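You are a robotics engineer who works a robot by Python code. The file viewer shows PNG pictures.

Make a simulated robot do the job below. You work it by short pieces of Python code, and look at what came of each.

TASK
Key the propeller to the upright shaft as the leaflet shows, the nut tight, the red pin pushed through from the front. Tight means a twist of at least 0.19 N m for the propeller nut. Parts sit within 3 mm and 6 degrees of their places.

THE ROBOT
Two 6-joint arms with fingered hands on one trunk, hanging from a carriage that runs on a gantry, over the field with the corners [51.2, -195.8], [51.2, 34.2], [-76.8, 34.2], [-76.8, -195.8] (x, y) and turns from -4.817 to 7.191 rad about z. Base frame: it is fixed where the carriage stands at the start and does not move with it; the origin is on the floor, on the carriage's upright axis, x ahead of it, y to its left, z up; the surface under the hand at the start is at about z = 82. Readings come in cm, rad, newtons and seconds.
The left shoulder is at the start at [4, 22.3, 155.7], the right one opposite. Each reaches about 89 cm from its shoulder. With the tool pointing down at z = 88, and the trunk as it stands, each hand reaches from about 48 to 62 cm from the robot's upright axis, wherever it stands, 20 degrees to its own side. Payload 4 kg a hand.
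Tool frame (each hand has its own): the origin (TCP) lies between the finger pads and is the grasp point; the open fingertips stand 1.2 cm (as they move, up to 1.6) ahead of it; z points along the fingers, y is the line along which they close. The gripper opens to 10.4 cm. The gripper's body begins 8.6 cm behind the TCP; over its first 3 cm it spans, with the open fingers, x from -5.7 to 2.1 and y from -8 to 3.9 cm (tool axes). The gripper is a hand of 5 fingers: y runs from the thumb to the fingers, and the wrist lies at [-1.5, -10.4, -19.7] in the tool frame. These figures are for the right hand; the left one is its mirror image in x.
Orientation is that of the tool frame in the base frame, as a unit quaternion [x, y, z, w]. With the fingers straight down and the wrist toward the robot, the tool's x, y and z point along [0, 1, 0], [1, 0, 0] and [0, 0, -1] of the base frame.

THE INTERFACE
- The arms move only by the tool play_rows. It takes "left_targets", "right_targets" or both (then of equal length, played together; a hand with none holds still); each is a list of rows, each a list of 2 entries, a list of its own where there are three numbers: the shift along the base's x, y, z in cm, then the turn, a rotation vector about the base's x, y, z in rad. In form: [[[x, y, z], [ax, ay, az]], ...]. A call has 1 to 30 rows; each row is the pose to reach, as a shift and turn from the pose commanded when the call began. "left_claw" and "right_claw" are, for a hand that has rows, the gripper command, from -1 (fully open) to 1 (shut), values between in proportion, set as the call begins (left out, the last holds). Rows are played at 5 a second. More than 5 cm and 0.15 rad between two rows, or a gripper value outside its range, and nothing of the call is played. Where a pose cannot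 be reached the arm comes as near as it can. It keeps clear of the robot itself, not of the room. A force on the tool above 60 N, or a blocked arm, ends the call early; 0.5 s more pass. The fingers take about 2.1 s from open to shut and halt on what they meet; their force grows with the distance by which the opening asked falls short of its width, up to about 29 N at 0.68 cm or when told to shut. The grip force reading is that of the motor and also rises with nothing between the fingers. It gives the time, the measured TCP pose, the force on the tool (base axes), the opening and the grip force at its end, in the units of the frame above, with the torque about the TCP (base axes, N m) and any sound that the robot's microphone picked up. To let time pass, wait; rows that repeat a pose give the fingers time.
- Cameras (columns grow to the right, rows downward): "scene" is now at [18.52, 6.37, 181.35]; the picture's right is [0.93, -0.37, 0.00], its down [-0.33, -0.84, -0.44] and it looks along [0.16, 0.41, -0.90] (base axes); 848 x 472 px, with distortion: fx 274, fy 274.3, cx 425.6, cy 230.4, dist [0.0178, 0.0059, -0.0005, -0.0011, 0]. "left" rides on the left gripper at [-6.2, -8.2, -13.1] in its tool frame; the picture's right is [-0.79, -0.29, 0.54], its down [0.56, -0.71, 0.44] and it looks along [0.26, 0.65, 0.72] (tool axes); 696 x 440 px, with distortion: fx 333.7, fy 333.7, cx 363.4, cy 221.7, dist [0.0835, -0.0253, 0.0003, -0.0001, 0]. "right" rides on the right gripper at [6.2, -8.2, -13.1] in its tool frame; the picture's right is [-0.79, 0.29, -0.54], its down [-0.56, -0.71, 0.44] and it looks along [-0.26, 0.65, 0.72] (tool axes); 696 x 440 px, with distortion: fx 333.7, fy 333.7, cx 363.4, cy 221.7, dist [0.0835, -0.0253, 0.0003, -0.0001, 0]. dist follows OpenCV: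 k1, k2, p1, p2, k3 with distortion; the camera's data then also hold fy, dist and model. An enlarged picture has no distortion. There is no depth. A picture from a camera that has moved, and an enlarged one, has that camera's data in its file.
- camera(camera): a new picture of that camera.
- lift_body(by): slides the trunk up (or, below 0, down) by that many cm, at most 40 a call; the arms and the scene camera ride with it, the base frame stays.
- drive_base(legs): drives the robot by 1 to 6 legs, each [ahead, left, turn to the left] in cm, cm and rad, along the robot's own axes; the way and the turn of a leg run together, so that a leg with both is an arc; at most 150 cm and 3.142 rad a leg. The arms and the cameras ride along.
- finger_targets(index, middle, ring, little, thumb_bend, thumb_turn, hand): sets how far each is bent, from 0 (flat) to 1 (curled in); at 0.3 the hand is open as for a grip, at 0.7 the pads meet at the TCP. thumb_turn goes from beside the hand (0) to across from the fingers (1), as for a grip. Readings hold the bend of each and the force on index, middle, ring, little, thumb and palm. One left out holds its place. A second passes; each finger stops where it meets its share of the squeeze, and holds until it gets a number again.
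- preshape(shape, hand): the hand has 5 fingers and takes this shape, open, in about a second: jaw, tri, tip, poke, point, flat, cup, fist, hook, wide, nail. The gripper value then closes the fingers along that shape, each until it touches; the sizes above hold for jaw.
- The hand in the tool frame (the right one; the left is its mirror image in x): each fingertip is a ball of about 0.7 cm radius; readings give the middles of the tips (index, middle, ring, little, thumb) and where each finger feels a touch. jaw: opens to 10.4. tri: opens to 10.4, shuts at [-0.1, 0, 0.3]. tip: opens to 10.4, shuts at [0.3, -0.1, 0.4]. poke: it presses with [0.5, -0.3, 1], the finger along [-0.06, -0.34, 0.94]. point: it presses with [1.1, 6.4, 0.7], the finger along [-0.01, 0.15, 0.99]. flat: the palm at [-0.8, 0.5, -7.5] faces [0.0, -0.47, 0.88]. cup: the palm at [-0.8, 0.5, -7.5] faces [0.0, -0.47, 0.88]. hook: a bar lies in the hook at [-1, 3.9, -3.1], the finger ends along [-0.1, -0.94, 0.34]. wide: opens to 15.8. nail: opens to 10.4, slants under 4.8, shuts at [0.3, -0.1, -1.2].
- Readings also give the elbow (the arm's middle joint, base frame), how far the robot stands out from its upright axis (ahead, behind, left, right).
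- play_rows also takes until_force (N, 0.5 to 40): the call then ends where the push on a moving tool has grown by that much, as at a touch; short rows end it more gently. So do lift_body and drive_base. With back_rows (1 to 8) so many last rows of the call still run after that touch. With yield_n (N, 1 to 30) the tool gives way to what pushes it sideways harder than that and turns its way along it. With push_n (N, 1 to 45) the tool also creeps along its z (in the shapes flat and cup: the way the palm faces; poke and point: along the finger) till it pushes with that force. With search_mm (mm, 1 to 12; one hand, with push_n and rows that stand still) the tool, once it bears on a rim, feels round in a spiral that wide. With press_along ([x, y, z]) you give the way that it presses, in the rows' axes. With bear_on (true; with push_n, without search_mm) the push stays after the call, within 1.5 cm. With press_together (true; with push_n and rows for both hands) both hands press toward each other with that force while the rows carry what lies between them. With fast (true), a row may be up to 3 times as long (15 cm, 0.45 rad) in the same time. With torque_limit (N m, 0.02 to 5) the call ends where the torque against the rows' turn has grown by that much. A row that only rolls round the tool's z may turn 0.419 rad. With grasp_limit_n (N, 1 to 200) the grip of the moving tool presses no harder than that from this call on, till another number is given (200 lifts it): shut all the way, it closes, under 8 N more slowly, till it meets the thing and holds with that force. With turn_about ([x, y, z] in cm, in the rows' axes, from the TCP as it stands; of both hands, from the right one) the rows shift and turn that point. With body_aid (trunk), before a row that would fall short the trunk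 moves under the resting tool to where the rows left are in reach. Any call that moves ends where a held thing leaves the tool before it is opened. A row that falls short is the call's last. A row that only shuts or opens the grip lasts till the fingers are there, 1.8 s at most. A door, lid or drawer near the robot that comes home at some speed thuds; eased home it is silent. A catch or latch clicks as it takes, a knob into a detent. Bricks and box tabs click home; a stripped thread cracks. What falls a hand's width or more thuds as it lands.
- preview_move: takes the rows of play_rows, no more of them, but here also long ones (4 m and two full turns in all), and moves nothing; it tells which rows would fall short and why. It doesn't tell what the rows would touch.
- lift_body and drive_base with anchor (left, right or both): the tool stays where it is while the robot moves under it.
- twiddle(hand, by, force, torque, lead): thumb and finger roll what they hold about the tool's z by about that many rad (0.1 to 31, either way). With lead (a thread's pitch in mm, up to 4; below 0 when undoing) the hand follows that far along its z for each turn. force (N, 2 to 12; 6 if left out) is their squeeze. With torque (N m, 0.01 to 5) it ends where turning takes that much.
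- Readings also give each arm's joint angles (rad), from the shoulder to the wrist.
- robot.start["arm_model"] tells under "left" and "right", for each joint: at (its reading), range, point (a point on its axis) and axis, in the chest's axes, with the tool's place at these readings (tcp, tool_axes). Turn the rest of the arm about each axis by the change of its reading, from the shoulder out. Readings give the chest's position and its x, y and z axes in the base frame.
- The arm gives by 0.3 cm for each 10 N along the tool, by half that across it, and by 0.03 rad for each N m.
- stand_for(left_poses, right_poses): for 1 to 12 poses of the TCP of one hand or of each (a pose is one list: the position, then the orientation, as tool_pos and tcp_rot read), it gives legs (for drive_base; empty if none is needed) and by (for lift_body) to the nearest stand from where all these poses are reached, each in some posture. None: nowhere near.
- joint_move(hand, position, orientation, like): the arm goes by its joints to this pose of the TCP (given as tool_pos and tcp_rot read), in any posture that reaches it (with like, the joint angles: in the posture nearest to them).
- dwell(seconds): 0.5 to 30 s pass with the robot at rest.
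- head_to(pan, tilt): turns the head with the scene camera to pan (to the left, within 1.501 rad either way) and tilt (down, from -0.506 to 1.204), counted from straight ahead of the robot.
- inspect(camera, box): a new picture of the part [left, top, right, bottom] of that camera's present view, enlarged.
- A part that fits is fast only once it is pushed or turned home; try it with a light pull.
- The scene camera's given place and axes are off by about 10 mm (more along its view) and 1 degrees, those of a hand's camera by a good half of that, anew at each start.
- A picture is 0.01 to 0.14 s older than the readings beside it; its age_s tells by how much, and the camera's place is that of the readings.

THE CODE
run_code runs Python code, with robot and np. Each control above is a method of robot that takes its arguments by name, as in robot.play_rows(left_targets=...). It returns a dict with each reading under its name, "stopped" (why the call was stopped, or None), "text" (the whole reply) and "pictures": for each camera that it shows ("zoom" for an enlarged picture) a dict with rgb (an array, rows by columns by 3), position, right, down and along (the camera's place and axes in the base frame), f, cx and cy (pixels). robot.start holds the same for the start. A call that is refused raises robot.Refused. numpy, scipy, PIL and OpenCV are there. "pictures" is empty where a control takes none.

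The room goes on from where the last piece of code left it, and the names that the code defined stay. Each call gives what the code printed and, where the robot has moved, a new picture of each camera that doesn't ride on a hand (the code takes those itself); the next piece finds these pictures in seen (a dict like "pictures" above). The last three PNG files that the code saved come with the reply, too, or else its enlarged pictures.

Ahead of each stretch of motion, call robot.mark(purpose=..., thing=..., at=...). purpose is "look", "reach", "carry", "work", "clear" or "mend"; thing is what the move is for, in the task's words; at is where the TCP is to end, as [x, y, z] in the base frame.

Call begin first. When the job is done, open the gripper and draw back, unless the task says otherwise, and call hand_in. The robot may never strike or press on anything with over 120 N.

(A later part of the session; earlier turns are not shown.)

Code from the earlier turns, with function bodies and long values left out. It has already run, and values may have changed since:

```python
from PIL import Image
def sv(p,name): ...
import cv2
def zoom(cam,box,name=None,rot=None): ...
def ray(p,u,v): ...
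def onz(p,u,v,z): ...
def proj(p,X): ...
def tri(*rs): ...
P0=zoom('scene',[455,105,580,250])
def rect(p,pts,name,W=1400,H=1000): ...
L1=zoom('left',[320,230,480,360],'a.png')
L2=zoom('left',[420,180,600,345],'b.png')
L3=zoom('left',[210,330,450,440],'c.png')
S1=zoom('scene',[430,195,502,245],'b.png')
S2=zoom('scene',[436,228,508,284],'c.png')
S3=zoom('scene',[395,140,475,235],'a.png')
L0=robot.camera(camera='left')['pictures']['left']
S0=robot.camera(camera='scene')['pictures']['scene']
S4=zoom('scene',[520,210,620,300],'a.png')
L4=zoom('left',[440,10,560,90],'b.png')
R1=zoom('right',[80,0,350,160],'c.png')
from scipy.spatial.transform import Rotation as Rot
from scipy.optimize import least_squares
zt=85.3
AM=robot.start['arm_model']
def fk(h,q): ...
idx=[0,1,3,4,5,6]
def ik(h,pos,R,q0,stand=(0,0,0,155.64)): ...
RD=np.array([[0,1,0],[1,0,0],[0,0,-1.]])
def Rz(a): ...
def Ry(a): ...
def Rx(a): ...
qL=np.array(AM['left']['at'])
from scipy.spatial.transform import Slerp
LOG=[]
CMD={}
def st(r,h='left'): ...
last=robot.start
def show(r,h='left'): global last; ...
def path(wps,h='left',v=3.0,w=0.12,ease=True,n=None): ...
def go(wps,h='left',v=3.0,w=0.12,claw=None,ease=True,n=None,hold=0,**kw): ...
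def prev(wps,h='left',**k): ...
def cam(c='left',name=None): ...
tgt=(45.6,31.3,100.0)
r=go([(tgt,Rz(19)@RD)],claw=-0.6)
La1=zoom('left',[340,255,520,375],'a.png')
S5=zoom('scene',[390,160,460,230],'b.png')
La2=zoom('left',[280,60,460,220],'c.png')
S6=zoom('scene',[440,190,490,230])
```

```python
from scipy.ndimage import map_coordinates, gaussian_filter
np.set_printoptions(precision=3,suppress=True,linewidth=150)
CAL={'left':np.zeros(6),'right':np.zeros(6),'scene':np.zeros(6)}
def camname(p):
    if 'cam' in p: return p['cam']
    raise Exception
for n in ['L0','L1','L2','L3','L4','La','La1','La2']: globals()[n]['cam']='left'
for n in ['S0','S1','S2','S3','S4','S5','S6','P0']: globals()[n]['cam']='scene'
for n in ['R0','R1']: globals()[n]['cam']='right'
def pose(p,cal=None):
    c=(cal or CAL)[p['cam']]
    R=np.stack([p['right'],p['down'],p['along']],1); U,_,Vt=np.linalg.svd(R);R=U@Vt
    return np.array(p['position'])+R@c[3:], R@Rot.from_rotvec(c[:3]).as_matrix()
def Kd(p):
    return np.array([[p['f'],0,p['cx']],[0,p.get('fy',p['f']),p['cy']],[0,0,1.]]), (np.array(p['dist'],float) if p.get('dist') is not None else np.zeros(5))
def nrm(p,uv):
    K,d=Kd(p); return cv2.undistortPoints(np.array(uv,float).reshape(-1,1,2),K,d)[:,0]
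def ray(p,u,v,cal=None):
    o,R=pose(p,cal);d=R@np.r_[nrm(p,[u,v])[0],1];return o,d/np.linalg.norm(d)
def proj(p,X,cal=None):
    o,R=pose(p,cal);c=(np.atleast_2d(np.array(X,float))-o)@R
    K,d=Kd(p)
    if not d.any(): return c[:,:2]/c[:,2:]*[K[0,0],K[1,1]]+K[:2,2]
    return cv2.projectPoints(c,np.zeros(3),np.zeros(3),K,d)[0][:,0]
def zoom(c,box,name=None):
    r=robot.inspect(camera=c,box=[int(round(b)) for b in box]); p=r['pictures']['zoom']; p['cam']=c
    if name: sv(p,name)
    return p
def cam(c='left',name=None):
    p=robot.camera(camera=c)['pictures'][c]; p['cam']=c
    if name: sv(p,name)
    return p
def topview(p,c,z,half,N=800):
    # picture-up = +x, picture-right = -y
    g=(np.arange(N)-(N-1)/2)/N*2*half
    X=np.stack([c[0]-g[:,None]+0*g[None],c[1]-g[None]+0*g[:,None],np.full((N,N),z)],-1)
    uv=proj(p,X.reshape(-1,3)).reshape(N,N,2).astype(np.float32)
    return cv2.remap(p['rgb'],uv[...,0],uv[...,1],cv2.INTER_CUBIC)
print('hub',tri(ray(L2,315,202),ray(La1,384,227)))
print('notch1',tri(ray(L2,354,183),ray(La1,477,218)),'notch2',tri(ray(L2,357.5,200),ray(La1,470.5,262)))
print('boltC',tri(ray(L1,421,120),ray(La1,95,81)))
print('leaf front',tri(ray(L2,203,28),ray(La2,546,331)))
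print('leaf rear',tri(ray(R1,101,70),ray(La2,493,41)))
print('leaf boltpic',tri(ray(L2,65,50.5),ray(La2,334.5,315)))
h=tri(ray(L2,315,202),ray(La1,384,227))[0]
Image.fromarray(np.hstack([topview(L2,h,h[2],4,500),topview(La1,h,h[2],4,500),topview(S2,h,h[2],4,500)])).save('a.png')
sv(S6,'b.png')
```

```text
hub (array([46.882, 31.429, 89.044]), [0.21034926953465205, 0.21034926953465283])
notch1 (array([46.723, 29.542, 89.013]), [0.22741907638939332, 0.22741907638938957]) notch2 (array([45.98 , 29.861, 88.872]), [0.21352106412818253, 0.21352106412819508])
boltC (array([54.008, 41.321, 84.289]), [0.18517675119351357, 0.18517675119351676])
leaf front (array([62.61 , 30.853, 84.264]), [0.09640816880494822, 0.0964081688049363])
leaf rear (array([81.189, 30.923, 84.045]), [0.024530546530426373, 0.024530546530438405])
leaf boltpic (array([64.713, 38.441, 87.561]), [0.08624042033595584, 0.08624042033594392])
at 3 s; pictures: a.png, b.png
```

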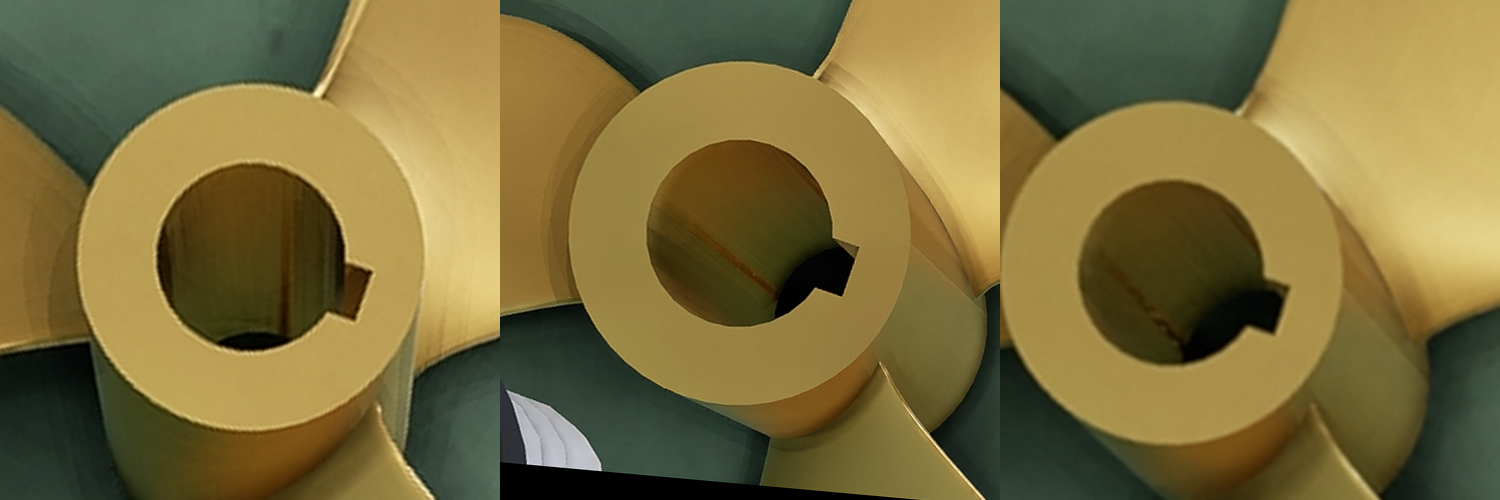

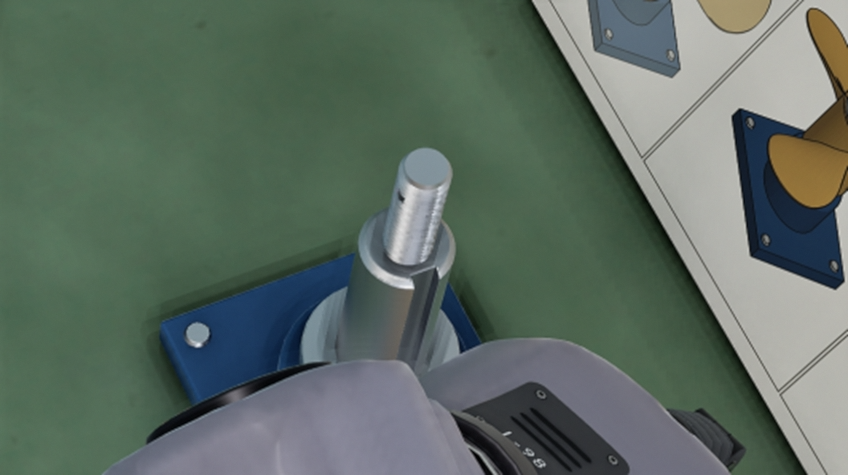

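```python
OBS={}
def ob(name,*lst):
    OBS.setdefault(name,[])
    for p,u,v in lst: OBS[name].append((p,np.array([u,v],float)))
ob('n1',(L2,354,183),(La1,477,218),(S2,432.5,279.5))
ob('n2',(L2,357.5,200),(La1,470.5,262),(S2,413.5,280))
ob('A',(S1,232,219),(L1,303,383),(S6,197,334))
ob('B',(S1,330,416),(L1,495,271))
ob('C',(S1,502,350),(L1,420,119.5),(La1,95,81))
ob('lf',(L2,203,28),(La2,546,331),(S2,725,161))
ob('lr',(R1,101,70),(La2,493,41),(S4,315,109))
ob('gc',(S4,570,310),(L4,241,187),(R1,618,313))
ob('gy',(S4,581,325),(L4,268,166),(R1,638,329))
ob('stud',(L1,147.5,128),(S6,427,167))
ob('keytop',(L3,194,412),(S5,368,146))
ob('h1',(L3,337,357),(S5,410,247)); ob('h2',(L3,347,409),(S5,374,259))
ob('nut',(L3,85,194),(S3,462,76))
# leaflet plane features
lf=np.array([62.6,30.9,84.2]); e1=np.array([0,1,0.]); 
tp=tri(ray(P0,601,308),ray(L0,338,32))[0]; print('leaf top',tp)
e2=tp-lf; e2[1]=0; e2/=np.linalg.norm(e2)
def leafview(p,N=1000,S=32):
    g=np.arange(N)/N*S
    X=lf+e1*(S-g[None,:,None]-1)+e2*(S-g[:,None,None]-1)
    uv=proj(p,X.reshape(-1,3)).reshape(N,N,2).astype(np.float32)
    return cv2.remap(p['rgb'],uv[...,0],uv[...,1],cv2.INTER_CUBIC),uv
sift=cv2.SIFT_create()
def match(a,b,thr=3):
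    (ia,ua),(ib,ub)=a,b
    ka,da=sift.detectAndCompute(cv2.cvtColor(ia,cv2.COLOR_RGB2GRAY),None);kb,db=sift.detectAndCompute(cv2.cvtColor(ib,cv2.COLOR_RGB2GRAY),None)
    m=[x for x,y in cv2.BFMatcher().knnMatch(da,db,k=2) if x.distance<0.75*y.distance]
    A=np.array([ka[x.queryIdx].pt for x in m]);B=np.array([kb[x.trainIdx].pt for x in m])
    H,inl=cv2.findHomography(A,B,cv2.RANSAC,thr);inl=inl.ravel()>0
    f=lambda u,P:np.stack([map_coordinates(u[...,k],P[:,::-1].T,order=1) for k in range(2)],1)
    return f(ua,A[inl]),f(ub,B[inl])
Sl=zoom('scene',[470,150,578,250])
La3=zoom('left',[150,0,420,120])
V={k:leafview(globals()[k]) for k in ['L0','La2','La3','Sl']}
for a,b in [('L0','La2'),('Sl','La2'),('Sl','La3'),('L0','La3'),('L0','Sl')]:
    try:
        A,B=match(V[a],V[b],2);print(a,b,len(A))
        if len(A)>=10:
            for i in np.random.RandomState(0).permutation(len(A))[:20]: ob(f'{a}{b}{i}',(globals()[a],*A[i]),(globals()[b],*B[i]))
    except Exception as e: print(a,b,e)
def BA(verbose=True):
    names=list(OBS);X0=np.array([tri(*[ray(p,*uv) for p,uv in OBS[n]])[0] for n in names])
    cams=['left','right','scene'];sig={'left':np.r_[[0.007]*3,[0.35]*3],'right':np.r_[[0.007]*3,[0.35]*3],'scene':np.r_[[0.013]*3,.6,.6,1]}
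    data=[(i,p,nrm(p,uv)[0],max(1.0/p['f'],0.0005)) for i,n in enumerate(names) for p,uv in OBS[n]]
    pics={id(p):p for _,p,_,_ in data}
    def f(x):
        cal={c:x[6*k:6*k+6] for k,c in enumerate(cams)};X=x[18:].reshape(-1,3)
        ps={k:pose(p,cal) for k,p in pics.items()}
        out=[cal[c]/sig[c] for c in cams]
        for i,p,n,s in data:
            o,R=ps[id(p)];c=(X[i]-o)@R;out.append((c[:2]/c[2]-n)/s)
        return np.concatenate(out)
    s=least_squares(f,np.r_[np.concatenate([CAL[c] for c in cams]),X0.ravel()],loss='soft_l1',f_scale=2,x_scale='jac',max_nfev=30)
    C=np.linalg.pinv(s.jac.T@s.jac)
    for k,c in enumerate(cams): CAL[c]=s.x[6*k:6*k+6];print(c,np.degrees(CAL[c][:3]),CAL[c][3:],'sd',np.degrees(np.sqrt(np.diag(C))[6*k:6*k+3]),np.sqrt(np.diag(C))[6*k+3:6*k+6])
    print('rms',np.sqrt(np.mean(s.fun**2)))
    PT=dict(zip(names,s.x[18:].reshape(-1,3)))
    for n in names:
        if len(n)<7 and not n[0] in 'LS': print(n,PT[n],[np.round(proj(p,PT[n])[0]-uv,1).tolist() for p,uv in OBS[n]])
    return PT
PT=BA()
def tips(r,h='left'):
    p,R=st(r,h);return p+np.array(r[h+'_fingertips'])@R.T
def draw(p,X,name,rad=None):
    im=p['rgb'].copy()
    for x,uv in zip(np.atleast_2d(X),proj(p,X)):
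        rr=3 if rad is None else int(rad*p['f']/((x-pose(p)[0])@pose(p)[1][:,2]))
        cv2.circle(im,(int(round(uv[0])),int(round(uv[1]))),rr,(255,0,0),1)
    Image.fromarray(im).save(name)
La4=zoom('left',[270,150,450,420])
draw(La4,tips(last),'a.png',0.7)
```

```text
leaf top [ 76.556  31.754 109.782]
L0 La2 36
Sl La2 87
Sl La3 133
L0 La3 37
L0 Sl 93
left [-0.401 -0.824  0.16 ] [-0.042  0.394 -0.206] sd [0.186 0.177 0.28 ] [0.257 0.255 0.246]
right [ 0.058  0.221 -0.167] [ 0.26   0.193 -0.457] sd [0.331 0.333 0.286] [0.307 0.283 0.294]
scene [0.019 0.009 0.29 ] [-0.108  0.171 -2.583] sd [0.243 0.187 0.267] [0.41  0.41  0.409]
rms 0.2711982757939991
n1 [46.591 30.366 88.254] [[-0.8, -0.4], [0.2, 0.5], [0.6, -0.1]]
n2 [45.797 30.673 88.174] [[-0.2, -0.2], [0.0, -0.0], [-0.4, 0.3]]
A [45.753 52.527 83.894] [[-0.0, 0.1], [0.0, 0.0], [-0.0, -0.1]]
B [46.21  42.727 82.909] [[3.8, -0.1], [0.1, -0.1]]
C [53.934 42.551 83.667] [[0.9, 0.1], [-0.2, -0.1], [-0.0, 0.5]]
lf [63.593 32.04  82.49 ] [[-0.4, 0.4], [0.1, -0.5], [-0.4, 0.4]]
lr [83.023 32.199 82.286] [[-0.3, 0.1], [0.6, -0.1], [0.3, -0.6]]
gc [91.367 11.412 81.895] [[-0.5, 0.2], [-0.3, 0.0], [0.6, 0.2]]
gy [91.596 10.183 81.689] [[0.1, -0.0], [0.2, 0.0], [-0.1, -0.2]]
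stud [49.963 47.568 99.922] [[0.1, -0.0], [-0.1, -0.2]]
keytop [39.682 69.695 90.378] [[0.0, 0.1], [0.2, -0.0]]
h1 [41.036 66.431 83.068] [[0.0, -0.1], [-0.1, -0.0]]
h2 [38.425 65.992 83.78 ] [[-1.3, -0.0], [-0.1, 0.3]]
nut [57.561 83.334 84.198] [[0.1, -0.2], [-0.3, -0.1]]
at 3 s; pictures: a.png
```

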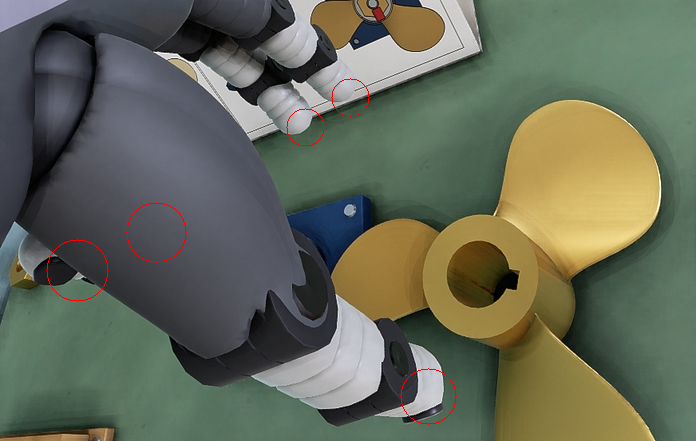

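```python
La5=zoom('left',[285,165,395,240]);draw(La5,tips(last),'a.png',0.7)
La6=zoom('left',[345,345,455,420]);draw(La6,tips(last),'b.png',0.7)
print(La5['f'],La6['f'],proj(La5,tips(last)),proj(La6,tips(last)))
```

```text
1965.8 2043.6 [[ 473.637  257.296]
 [ 313.538  361.598]
 [-215.916  732.68 ]
 [-492.556  866.467]
 [ 750.116 1312.689]] [[ 116.099 -821.592]
 [ -50.336 -713.162]
 [-600.744 -327.394]
 [-888.333 -188.312]
 [ 403.52   275.57 ]]
at 3 s; pictures: a.png, b.png
```

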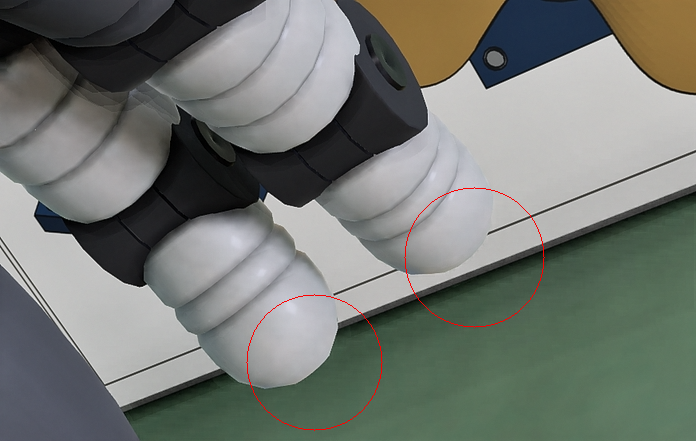

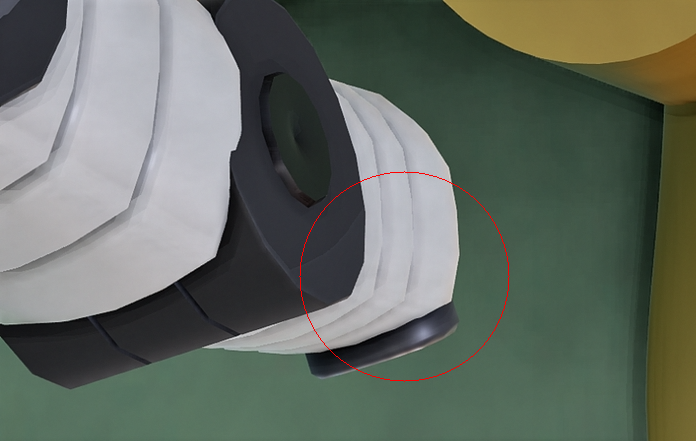

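```python
R2=zoom('right',[335,160,445,235]);draw(R2,tips(last,'right'),'a.png',0.7)
R3=zoom('right',[255,365,365,440]);draw(R3,tips(last,'right'),'b.png',0.7)
Z={k:np.zeros(6) for k in CAL}
print(proj(R2,tips(last,'right'),Z)[:2],proj(R3,tips(last,'right'),Z)[4],proj(La5,tips(last),Z)[:2],proj(La6,tips(last),Z)[4])
```

```text
[[259.285 247.698]
 [423.431 355.846]] [390.711 360.649] [[440.874 310.291]
 [278.674 414.207]] [369.014 369.067]
at 3 s; pictures: a.png, b.png
```

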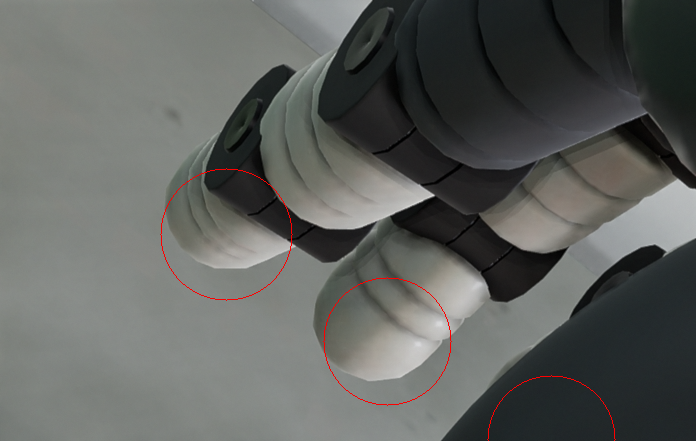

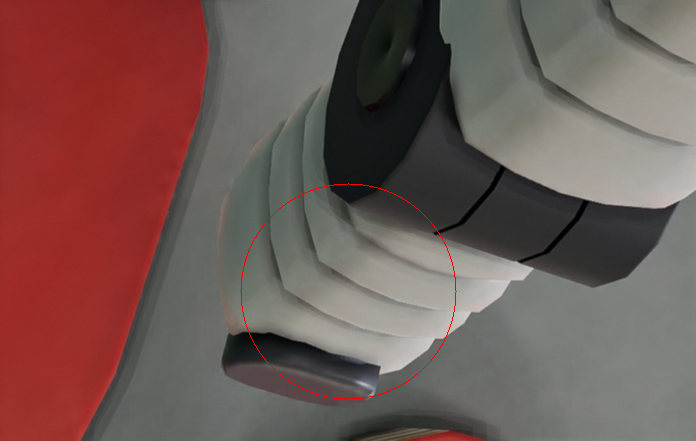

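```python
tl=tips(last);tr=tips(last,'right')
TIPOBS=[(La5,tl[0],(424,207),st(last)[1]),(La5,tl[1],(269,320),st(last)[1]),(R2,tr[0],(232,203),st(last,'right')[1]),(R2,tr[1],(380,315),st(last,'right')[1])]
LEVEL=[['A','B','C'],['n1','n2'],['h1','h2'],['lf','lr']]
KNOWN=[]  # (pic, X, uv, sigma cm)
def BA(verbose=True):
    names=list(OBS);X0=np.array([tri(*[ray(p,*uv) for p,uv in OBS[n]])[0] for n in names])
    cams=['left','right','scene'];sig={'left':np.r_[[0.007]*3,[0.35]*3],'right':np.r_[[0.007]*3,[0.35]*3],'scene':np.r_[[0.013]*3,.6,.6,1.5]}
    data=[(i,p,nrm(p,uv)[0],max(1.0/p['f'],0.0007)) for i,n in enumerate(names) for p,uv in OBS[n]]
    pics={id(p):p for _,p,_,_ in data}
    lev=[[names.index(n) for n in L] for L in LEVEL]
    def f(x):
        cal={c:x[6*k:6*k+6] for k,c in enumerate(cams)};d=x[18:20];X=x[20:].reshape(-1,3)
        ps={k:pose(p,cal) for k,p in pics.items()}
        out=[cal[c]/sig[c] for c in cams]+[d/[0.2,0.4]]
        for i,p,n,s in data:
            o,R=ps[id(p)];c=(X[i]-o)@R;out.append((c[:2]/c[2]-n)/s)
        for p,T,uv,Rt in TIPOBS:
            out.append((proj(p,T+Rt@np.r_[0,d],cal)[0]-uv)/p['f']*19/0.08)
        for p,T,uv,s in KNOWN:
            out.append((proj(p,T,cal)[0]-uv)/p['f']*np.linalg.norm(T-p['position'])/s)
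        for L in lev: out.append((X[L,2]-X[L,2].mean())/0.03)
        return np.concatenate(out)
    s=least_squares(f,np.r_[np.concatenate([CAL[c] for c in cams]),0,0,X0.ravel()],loss='soft_l1',f_scale=2,x_scale='jac',max_nfev=30)
    C=np.linalg.pinv(s.jac.T@s.jac)
    for k,c in enumerate(cams): CAL[c]=s.x[6*k:6*k+6];print(c,np.degrees(CAL[c][:3]),CAL[c][3:],'sd',np.degrees(np.sqrt(np.diag(C))[6*k:6*k+3]),np.sqrt(np.diag(C))[6*k+3:6*k+6])
    print('rms',np.sqrt(np.mean(s.fun**2)),'tip offs',s.x[18:20])
    PT=dict(zip(names,s.x[20:].reshape(-1,3)))
    for n in names:
        if len(n)<7 and not n[0] in 'LS': print(n,PT[n],[np.round(proj(p,PT[n])[0]-uv,1).tolist() for p,uv in OBS[n]])
    return PT
PT=BA()
def edges(p,c,z,r,band=0.15,angs=None,n=72):
    angs=np.radians(np.arange(n)*360/n if angs is None else angs)
    rr=np.linspace(r-band,r+band,41);im=gaussian_filter(p['rgb'].astype(float),(1,1,0));out=[]
    for a in angs:
        X=np.stack([c[0]+rr*np.cos(a),c[1]+rr*np.sin(a),z+0*rr],1);uv=proj(p,X)
        if uv.min()<1 or uv[:,0].max()>im.shape[1]-2 or uv[:,1].max()>im.shape[0]-2: continue
        v=np.stack([map_coordinates(im[...,k],uv[:,::-1].T,order=1) for k in range(3)],1)
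        g=np.linalg.norm(np.gradient(v,axis=0),axis=1);i=np.argmax(g)
        if 0<i<40: out.append(X[i])
    return np.array(out)
def fitcirc(p,c,z,r,band=0.25,angs=None,it=3):
    c=np.array(c[:2],float)
    for k in range(it):
        E=edges(p,c,z,r,band/(1+k*0.7),angs)
        s=least_squares(lambda x:np.linalg.norm(E[:,:2]-x[:2],axis=1)-x[2],np.r_[c,r],loss='cauchy',f_scale=0.015)
        c,r=s.x[:2],s.x[2]
    return c,r,float(np.median(abs(s.fun))),len(E)
zh=PT['n1'][2]
for p,uv in [(L2,(315,202)),(La1,(384,227)),(S2,(417.5,238))]:
    c=onz(p,*uv,zh);print(fitcirc(p,c,zh,2.8),fitcirc(p,c,zh,1.52))
```

```text
left [-0.35  -0.783 -0.021] [0.323 0.737 0.001] sd [0.132 0.121 0.235] [0.144 0.176 0.207]
right [-0.162  0.01  -0.531] [ 0.395  0.308 -0.33 ] sd [0.305 0.303 0.197] [0.204 0.184 0.25 ]
scene [-0.151  0.033  0.157] [-0.265  0.282 -2.328] sd [0.227 0.174 0.22 ] [0.358 0.373 0.372]
rms 0.2347035347605704 tip offs [ 0.118 -0.065]
n1 [46.474 30.24  87.65 ] [[-0.8, -0.1], [0.3, 0.2], [0.2, 0.1]]
n2 [45.652 30.526 87.646] [[0.1, -0.3], [-0.1, -0.1], [-0.9, 0.5]]
A [45.661 52.502 83.094] [[0.3, -0.1], [0.1, 0.2], [0.4, -0.3]]
B [45.738 42.41  83.093] [[0.2, -1.2], [0.3, 0.0]]
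C [53.806 42.434 83.093] [[0.9, -0.0], [-0.2, -0.2], [0.0, 0.4]]
lf [63.526 31.924 81.908] [[-0.5, 0.4], [0.3, -0.3], [-0.3, 0.4]]
lr [82.837 32.076 81.905] [[-0.2, 0.1], [0.3, -0.3], [-0.0, -0.6]]
gc [91.368 11.294 81.435] [[-0.4, 0.2], [-0.5, 0.0], [0.4, 0.1]]
gy [91.59  10.059 81.236] [[0.2, 0.1], [0.2, -0.0], [-0.3, -0.1]]
stud [49.833 47.528 99.312] [[0.1, -0.0], [-0.1, -0.3]]
keytop [39.47  69.596 89.752] [[0.0, 0.1], [0.2, -0.0]]
h1 [40.816 66.263 82.512] [[-0.0, -0.0], [-0.1, 0.0]]
h2 [38.357 66.275 82.512] [[0.0, -0.0], [-0.1, -0.0]]
nut [57.327 83.22  83.581] [[0.1, -0.2], [-0.3, -0.1]]
(array([46.729, 32.236]), np.float64(2.847445326167144), 0.005744587587246164, 72) (array([46.729, 32.234]), np.float64(1.5415089764303749), 0.007817557446409884, 70)
(array([46.703, 32.269]), np.float64(2.8626429466906034), 0.004251504666632044, 72) (array([46.704, 32.269]), np.float64(1.5568296691986647), 0.004453758437130917, 70)
(array([46.704, 32.244]), np.float64(2.8404078740387186), 0.005553359713097672, 72) (array([46.709, 32.244]), np.float64(1.5352330173331559), 0.00579504418150556, 70)
at 3 s; pictures: none, as the robot has not moved
```

```python
AX=np.array([49.78,47.48])
def onaxis(p,u,v,ax=None):
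    ax=AX if ax is None else ax
    o,d=ray(p,u,v);t=(ax-o[:2])@d[:2]/(d[:2]@d[:2]);return o+t*d
print('flange',onaxis(L1,313,222),onaxis(S1,378,235))
print('shoulder',onaxis(L1,220,171),onaxis(S6,407,245))
print('top',onaxis(L1,147.5,128),onaxis(S6,427,167))
zs=onaxis(L1,220,171)[2];zf=onaxis(L1,313,222)[2]
Image.fromarray(np.vstack([np.hstack([topview(L1,AX,zs,3,500),topview(S6,AX,zs,3,500),topview(L1,AX,99.3,3,500)]),np.hstack([topview(L1,AX,zf,4,500),topview(S1,AX,zf,4,500),topview(La1,(46.7,32.25),81.7,4,500)])])).save('a.png')
S7=zoom('scene',[453,198,473,218],'b.png')
```

```text
flange [49.733 47.546 87.535] [49.757 47.497 87.473]
shoulder [49.723 47.561 94.687] [49.78  47.48  94.725]
top [49.774 47.489 99.389] [49.796 47.468 99.408]
at 3 s; pictures: a.png, b.png
```

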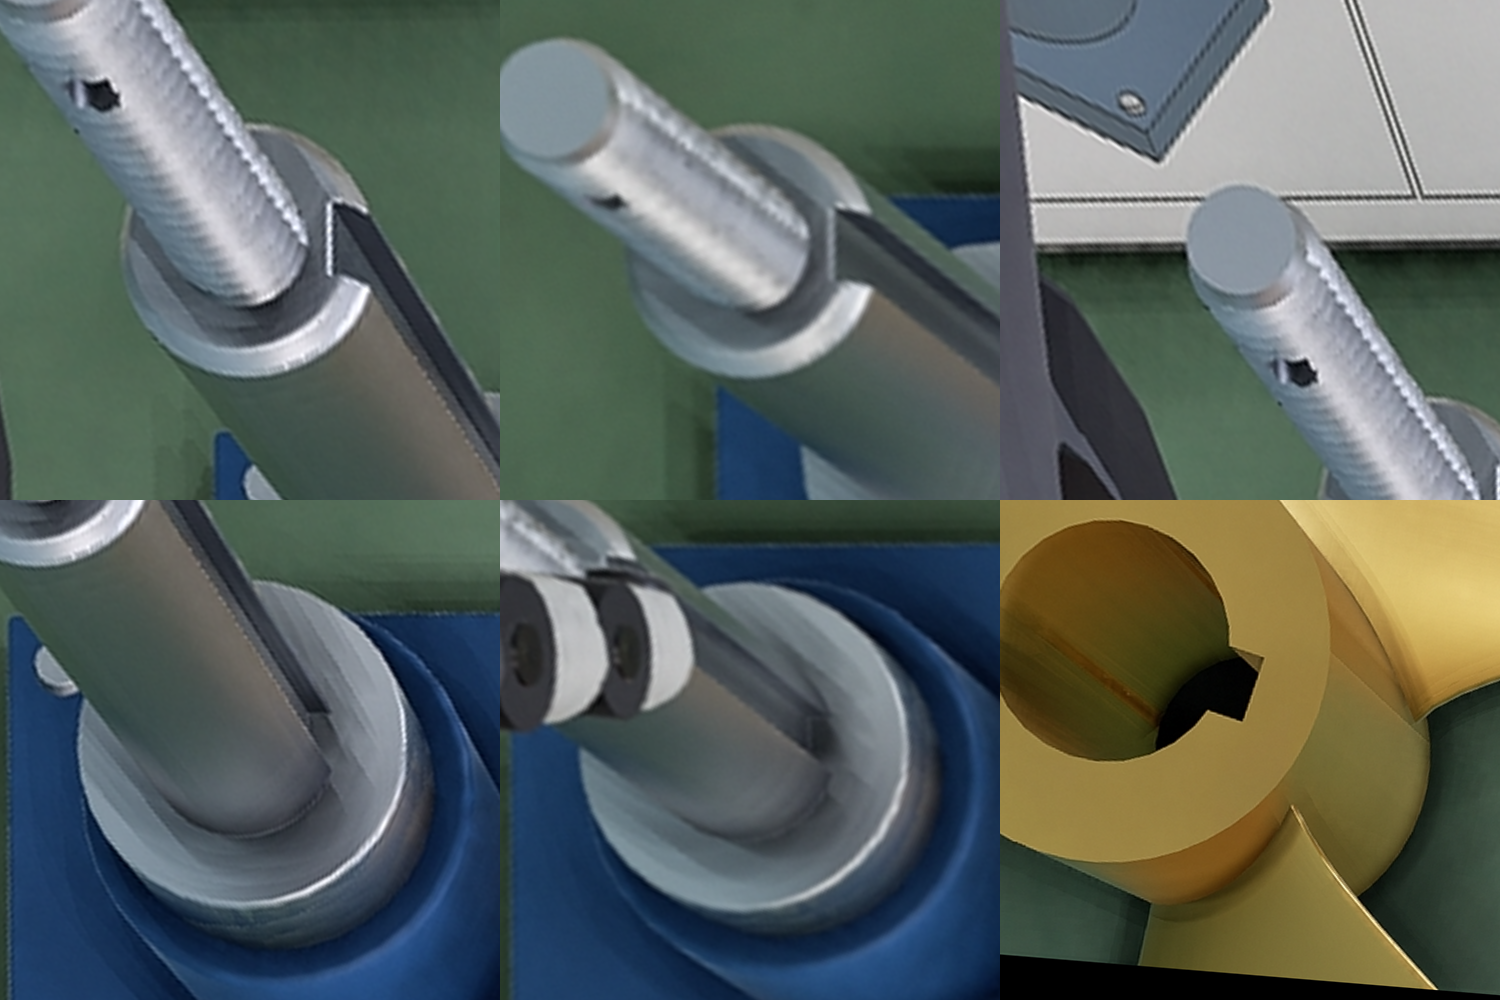

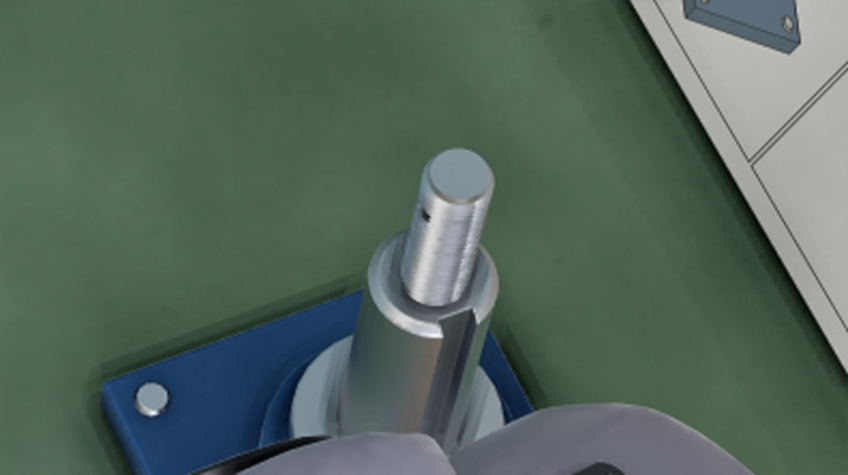

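```python
r=go([((46.72,32.25,89.5),Rz(13)@RD)],v=2.5)
Lb=cam('left','a.png');rb=r
Lb1=zoom('left',[290,215,470,375],'b.png')
c=onz(Lb,*proj(Lb,(46.71,32.26,zh))[0],zh)
print(fitcirc(Lb1,c,zh,2.85),fitcirc(Lb1,c,zh,1.54))
```

```text
t 4.8 stop None pos [46.74 32.36 89.32] rv [ 0.     0.162 13.074] F [0.1, 0.4, -0.9] T [0.0, 0.0, 0.03] w 8.33 g 0.0 ff [0.1, 0.1, 0.0, 0.0, 0.0, 0.0]
(array([46.654, 32.393]), np.float64(2.905941827281754), 0.004418091987178574, 63) (array([46.656, 32.391]), np.float64(1.581022719863544), 0.004760444859866375, 72)
at 5 s; pictures: scene, a.png, b.png
```

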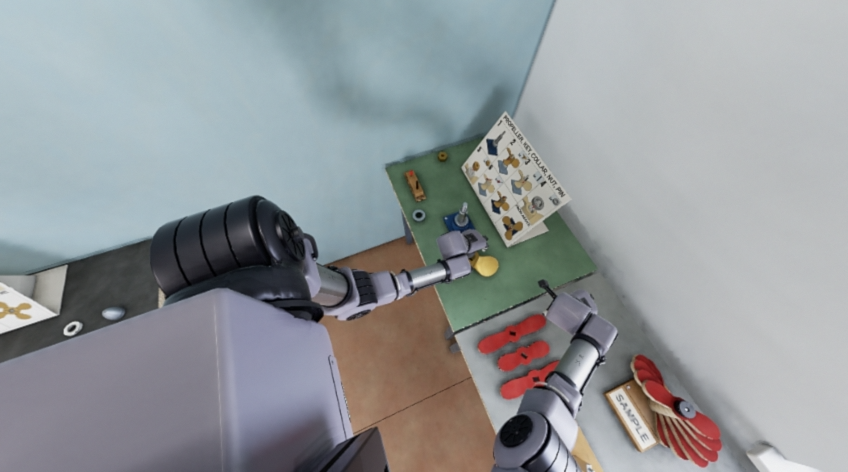

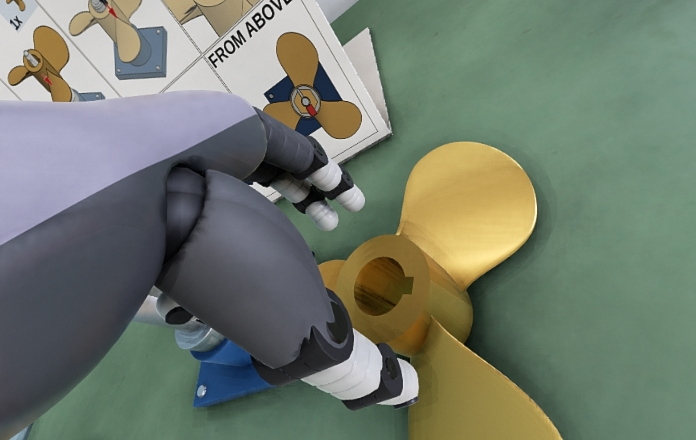

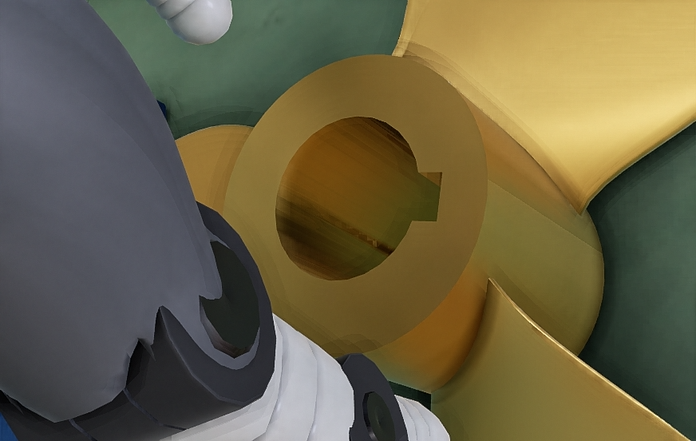

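```python
CIRC={}
def addcirc(name,p,c,z,r,band=0.25,angs=None):
    c,r,m,n=fitcirc(p,c,z,r,band,angs)
    E=edges(p,c,z,r,0.08,angs);E=E[abs(np.linalg.norm(E[:,:2]-c,axis=1)-r)<max(3*m,0.012)]
    E=E[::max(1,len(E)//16)]
    CIRC.setdefault(name,{'x':np.r_[c,z,r],'obs':[]})['obs'].append((p,nrm(p,proj(p,E))))
    return c,r,m,n
for p in (L2,La1,S2,Lb1): print(addcirc('hub',p,(46.7,32.28),zh,2.86))
ob('n1',(Lb1,442,172.5));ob('n2',(Lb1,437.5,221.5))
Lb2=zoom('left',[250,20,410,160]);Lb3=zoom('left',[0,0,260,100]);Lb4=zoom('left',[170,340,280,420],'a.png')
for k in ['Lb2','Lb3']:
    V[k]=leafview(globals()[k])
for a,b in [('La2','Lb2'),('La3','Lb3'),('L0','Lb2')]:
    A,B=match(V[a],V[b],2);print(a,b,len(A))
    if len(A)>=10:
        for i in np.random.RandomState(0).permutation(len(A))[:12]: ob(f'{a}{b}{i}',(globals()[a],*A[i]),(globals()[b],*B[i]))
PERR={}
def pkey(p): return (p['cam'],)+tuple(np.round(p['position'],1))
def BA(verbose=True):
    names=list(OBS);X0=np.array([tri(*[ray(p,*uv) for p,uv in OBS[n]])[0] for n in names])
    cams=['left','right','scene'];sig={'left':np.r_[[0.007]*3,[0.4]*3],'right':np.r_[[0.007]*3,[0.4]*3],'scene':np.r_[[0.013]*3,.6,.6,1.5]}
    data=[(i,p,nrm(p,uv)[0],max(1.0/p['f'],0.0008)) for i,n in enumerate(names) for p,uv in OBS[n]]
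    pics={id(p):p for _,p,_,_ in data}
    for c in CIRC.values():
        for p,_ in c['obs']: pics[id(p)]=p
    keys=list(pics);ki={k:i for i,k in enumerate(keys)}
    Zc={k:np.zeros(6) for k in CAL}
    o0=np.array([pose(pics[k],Zc)[0] for k in keys]);R0_=np.array([pose(pics[k],Zc)[1] for k in keys]);ci=np.array([cams.index(pics[k]['cam']) for k in keys])
    di=np.array([d[0] for d in data]);dp=np.array([ki[id(d[1])] for d in data]);dn=np.array([d[2] for d in data]);ds=np.array([d[3] for d in data])
    lev=[[names.index(n) for n in L] for L in LEVEL];nc=len(CIRC)
    def f(x):
        C=x[:18].reshape(3,6);cal=dict(zip(cams,C));d=x[18:20];CC=x[20:20+4*nc].reshape(-1,4);X=x[20+4*nc:].reshape(-1,3)
        o=o0+np.einsum('nij,nj->ni',R0_,C[ci,3:]);R=R0_@Rot.from_rotvec(C[:,:3]).as_matrix()[ci]
        out=[cal[c]/sig[c] for c in cams]+[d/[0.2,0.4]]
        c=np.einsum('ni,nij->nj',X[di]-o[dp],R[dp]);out.append(((c[:,:2]/c[:,2:]-dn)/ds[:,None]).ravel())
        for cc,cv in zip(CC,CIRC.values()):
            for p,n in cv['obs']:
                k=ki[id(p)];D=np.c_[n,np.ones(len(n))]@R[k].T;t=(cc[2]-o[k,2])/D[:,2];E=o[k]+t[:,None]*D
                out.append((np.linalg.norm(E[:,:2]-cc[:2],axis=1)-cc[3])/t/0.001)
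        for p,T,uv,Rt in TIPOBS:
            out.append((proj(p,T+Rt@np.r_[0,d],cal)[0]-uv)/p['f']*19/0.1)
        for p,T,uv,s in KNOWN:
            out.append((proj(p,T,cal)[0]-uv)/p['f']*np.linalg.norm(T-p['position'])/s)
        for L in lev: out.append((X[L,2]-X[L,2].mean())/0.03)
        return np.concatenate(out)
    s=least_squares(f,np.r_[np.concatenate([CAL[c] for c in cams]),0,0,np.concatenate([c['x'] for c in CIRC.values()]),X0.ravel()],loss='soft_l1',f_scale=2,x_scale='jac',max_nfev=40)
    C=np.linalg.pinv(s.jac.T@s.jac)
    for k,c in enumerate(cams): CAL[c]=s.x[6*k:6*k+6];print(c,np.degrees(CAL[c][:3]),CAL[c][3:],'sd',np.degrees(np.sqrt(np.diag(C))[6*k:6*k+3]),np.sqrt(np.diag(C))[6*k+3:6*k+6])
    print('rms',np.sqrt(np.mean(s.fun**2)),'tip offs',s.x[18:20])
    for i,(n,c) in enumerate(CIRC.items()): c['x']=s.x[20+4*i:24+4*i];print(n,c['x'])
    PT=dict(zip(names,s.x[20+4*nc:].reshape(-1,3)))
    for n in names:
        if len(n)<8 and not n[0] in 'LS': print(n,PT[n],[np.round(proj(p,PT[n])[0]-uv,1).tolist() for p,uv in OBS[n]])
    return PT
PT=BA()
```

```text
(array([46.728, 32.236]), np.float64(2.8479080382668167), 0.0057610983354270395, 72)
(array([46.703, 32.269]), np.float64(2.8627026072996924), 0.004037409490999844, 72)
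(array([46.703, 32.245]), np.float64(2.8401746386912556), 0.005899885379194947, 72)
(array([46.653, 32.395]), np.float64(2.907407504287761), 0.004846937457726019, 66)
La2 Lb2 59
La3 Lb3 80
L0 Lb2 18
left [-0.554 -0.813  0.355] [0.108 0.547 0.572] sd [0.111 0.062 0.181] [0.157 0.164 0.21 ]
right [-0.198 -1.014 -0.711] [0.787 0.173 0.022] sd [0.297 0.295 0.207] [0.235 0.172 0.26 ]
scene [-0.016 -0.14   0.441] [ 0.291  0.087 -1.626] sd [0.175 0.157 0.201] [0.309 0.326 0.334]
rms 0.3094112968659387 tip offs [ 0.163 -0.221]
hub [46.957 32.611 87.725  2.837]
n1 [46.76  30.648 87.624] [[-1.3, -0.5], [-0.1, 0.2], [0.5, -0.2], [0.5, 0.2]]
n2 [45.941 30.927 87.613] [[-0.1, -0.6], [0.2, 0.2], [-0.6, 0.5], [-0.3, -0.0]]
A [46.032 52.866 83.049] [[0.5, -0.2], [0.2, 0.2], [0.6, -0.4]]
B [46.062 42.792 83.049] [[0.4, -1.2], [0.3, 0.1]]
C [54.071 42.781 83.048] [[0.8, 0.2], [-0.1, -0.1], [-0.0, 0.2]]
lf [63.742 32.321 81.719] [[-0.5, 0.8], [0.4, -0.4], [-0.4, 0.4]]
lr [82.842 32.415 81.714] [[0.1, 0.1], [-0.0, -0.5], [-1.2, -0.4]]
gc [91.466 11.671 81.005] [[0.0, 0.4], [-0.4, -0.2], [-0.1, 0.1]]
gy [91.693 10.437 80.793] [[0.7, 0.3], [0.3, -0.3], [-0.7, -0.1]]
stud [50.182 47.76  99.266] [[-0.0, 0.0], [0.1, 0.3]]
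keytop [39.891 69.764 89.941] [[0.0, 0.0], [0.1, -0.0]]
h1 [41.178 66.456 82.762] [[-0.0, -0.1], [-0.3, 0.0]]
h2 [38.737 66.481 82.762] [[0.0, -0.1], [-0.3, -0.0]]
nut [57.634 83.262 83.835] [[0.1, -0.3], [-0.5, -0.2]]
at 5 s; pictures: a.png
```

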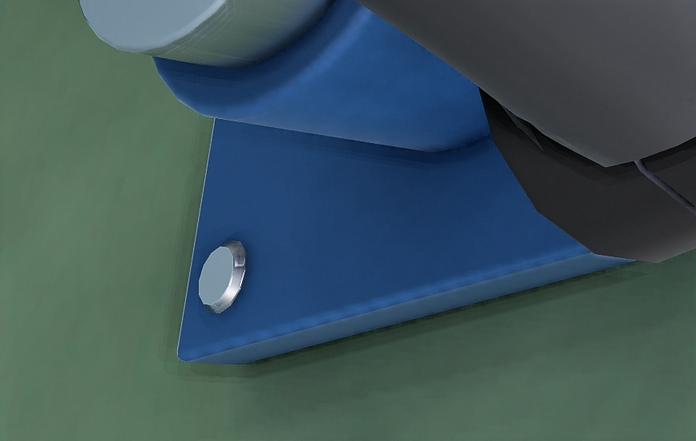

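```python
r=go([((46.85,32.42,87.25),Rz(13)@RD)],v=1.0,until_force=6)
if r['stopped'] is None:
    r=go([(CMD['left'][0],None)],claw=1.0,n=1)
print(r['text'])
Lc=cam('left','a.png');Lc1=zoom('left',[270,190,450,370],'b.png');rc=r
```

```text
t 6.1 stop None pos [46.95 32.6  87.14] rv [ 0.081  0.244 13.074] F [-0.9, -0.7, 0.9] T [-0.02, 0.04, -0.02] w 8.33 g 0.0 ff [0.0, 0.1, 0.0, 0.0, 0.0, 0.0]
t 8.0 stop None pos [46.96 32.59 87.17] rv [ 0.     0.162 13.074] F [0.2, 0.0, 0.1] T [-0.04, -0.03, 0.0] w 4.75 g 28.6 ff [4.9, 5.0, 0.0, 0.0, 9.0, 0.0]
time: 8.0
left_tool_pos: [46.96, 32.59, 87.17]
left_tcp_rot: [0.622, 0.783, -0.001, -0.001]
left_contact_force: [0.2, 0.0, 0.1]
left_mean force: [-0.06, 0.17, 0.0]
left_ft_torque: [-0.04, -0.03, 0.0]
left_gripper_width: 4.75
left_grasp_force: 28.6
left_shape: tri
left_bend: [0.54, 0.56, 0.95, 0.96, 0.48, 1.0]
left_finger forces: [4.9, 5.0, 0.0, 0.0, 9.0, 0.0]
left_fingertips: [[-0.79, 2.81, 0.39], [0.95, 2.62, 0.4], [2.56, -0.73, -5.65], [4.2, -0.99, -6.26], [0.04, -3.83, 0.28]]
left_touch: [[-0.75, 2.31, 0.36], [0.81, 2.03, 0.36], -, -, [-0.1, -3.2, 0.28]]
left_joint angles: [0.072, 0.061, 0.0, 1.051, -0.175, -0.503, 0.37]
left_elbow: [9.47, 24.18, 121.54]
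right_tool_pos: [62.11, 4.95, 98.04]
right_tcp_rot: [0.707, 0.707, 0.001, 0.001]
right_contact_force: [0.6, 0.8, 0.5]
right_mean force: [0.16, -0.06, 0.09]
right_ft_torque: [-0.01, 0.0, 0.01]
right_gripper_width: 10.37
right_grasp_force: 0.1
right_shape: jaw
right_bend: [0.3, 0.3, 0.3, 0.3, 0.3, 0.98]
right_finger forces: [0.0, 0.1, 0.0, 0.0, 0.0, 0.0]
right_fingertips: [[1.09, 5.86, 0.44], [-1.05, 5.93, 0.36], [-3.15, 5.87, 0.01], [-5.49, 5.48, -1.83], [0.0, -5.86, 0.21]]
right_joint angles: [0.717, -0.326, 0.0, 0.463, 2.559, 0.62, -2.625]
right_elbow: [27.69, -11.15, 133.24]
left joints allow a turn about the tool's z of: [1.396, -1.571]
trunk travel left (down, up): [-73.0, 7.0]
robot x, y, heading: [0.12, -0.05, 0.001]
stands out: [69.7, 9.4, 39.1, 29.3]
chest position: [0.06, -0.03, 155.64]
chest axes: [[1.0, 0.0, 0.0001], [0.0, 1.0, 0.0], [-0.0001, 0.0, 1.0]]
head pan, tilt: [1.194, 1.117]
at 8 s; pictures: scene, a.png, b.png
```

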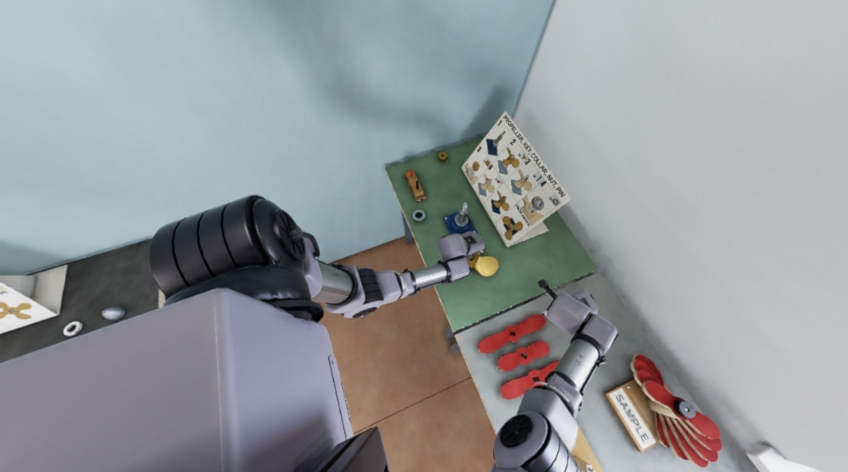

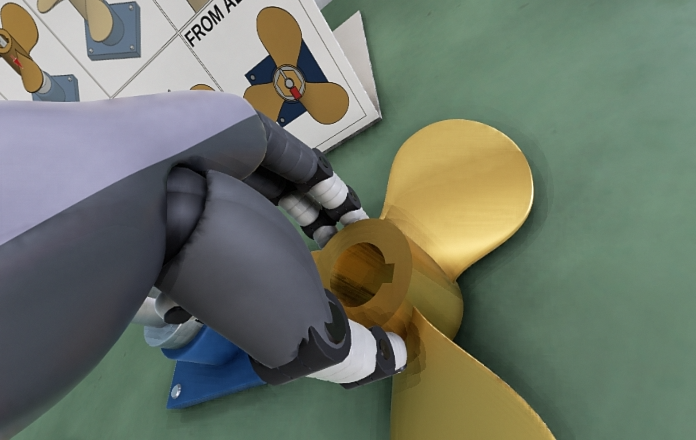

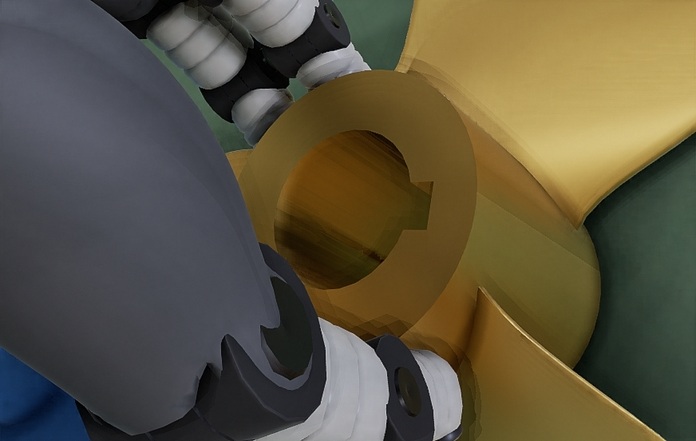

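```python
RH=2.83
def hubfit(p,c0,z0,R=RH,angs=None,band=0.3):
    c,r,m,n=fitcirc(p,c0,z0,R,band,angs)
    o=pose(p)[0];k=R/r
    return o+(np.r_[c,z0]-o)*k,r,m,n
print(hubfit(Lb1,(46.95,32.6),87.72))
print(hubfit(Lc1,(46.95,32.6),87.72),hubfit(Lc1,(46.95,32.6),87.72,R=1.538))
hc=hubfit(Lc1,(46.95,32.6),87.72)[0]
p,R=st(rc);print('in tool',R.T@(hc-p))
T=np.array([robot.camera(camera='scene')['left_fingertips'] for i in range(1)]);print(T)
a=onz(Lc1,433.5,182,hc[2]);b=onz(Lc1,426,230,hc[2]);m=(a+b)/2-hc;print(a,b,m,np.degrees(np.arctan2(m[1],m[0])))
Image.fromarray(topview(Lc1,hc,hc[2],3.5,700)).save('a.png')
```

```text
(array([46.912, 32.569, 87.81 ]), np.float64(2.8480374022388095), 0.006884707615273822, 67)
(array([46.997, 32.522, 87.66 ]), np.float64(2.8156534166727223), 0.006808696605820508, 67) (array([46.974, 32.507, 87.696]), np.float64(1.5348429748649044), 0.006365044350629567, 69)
in tool [-0.074  0.019 -0.49 ]
Traceback (most recent call last):
  File "code20", line 11, in <module>
    T=np.array([robot.camera(camera='scene')['left_fingertips'] for i in range(1)]);print(T)
                ~~~~~~~~~~~~~~~~~~~~~~~~~~~~^^^^^^^^^^^^^^^^^^^
KeyError: 'left_fingertips'
at 8 s; pictures: none, as the robot has not moved
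```

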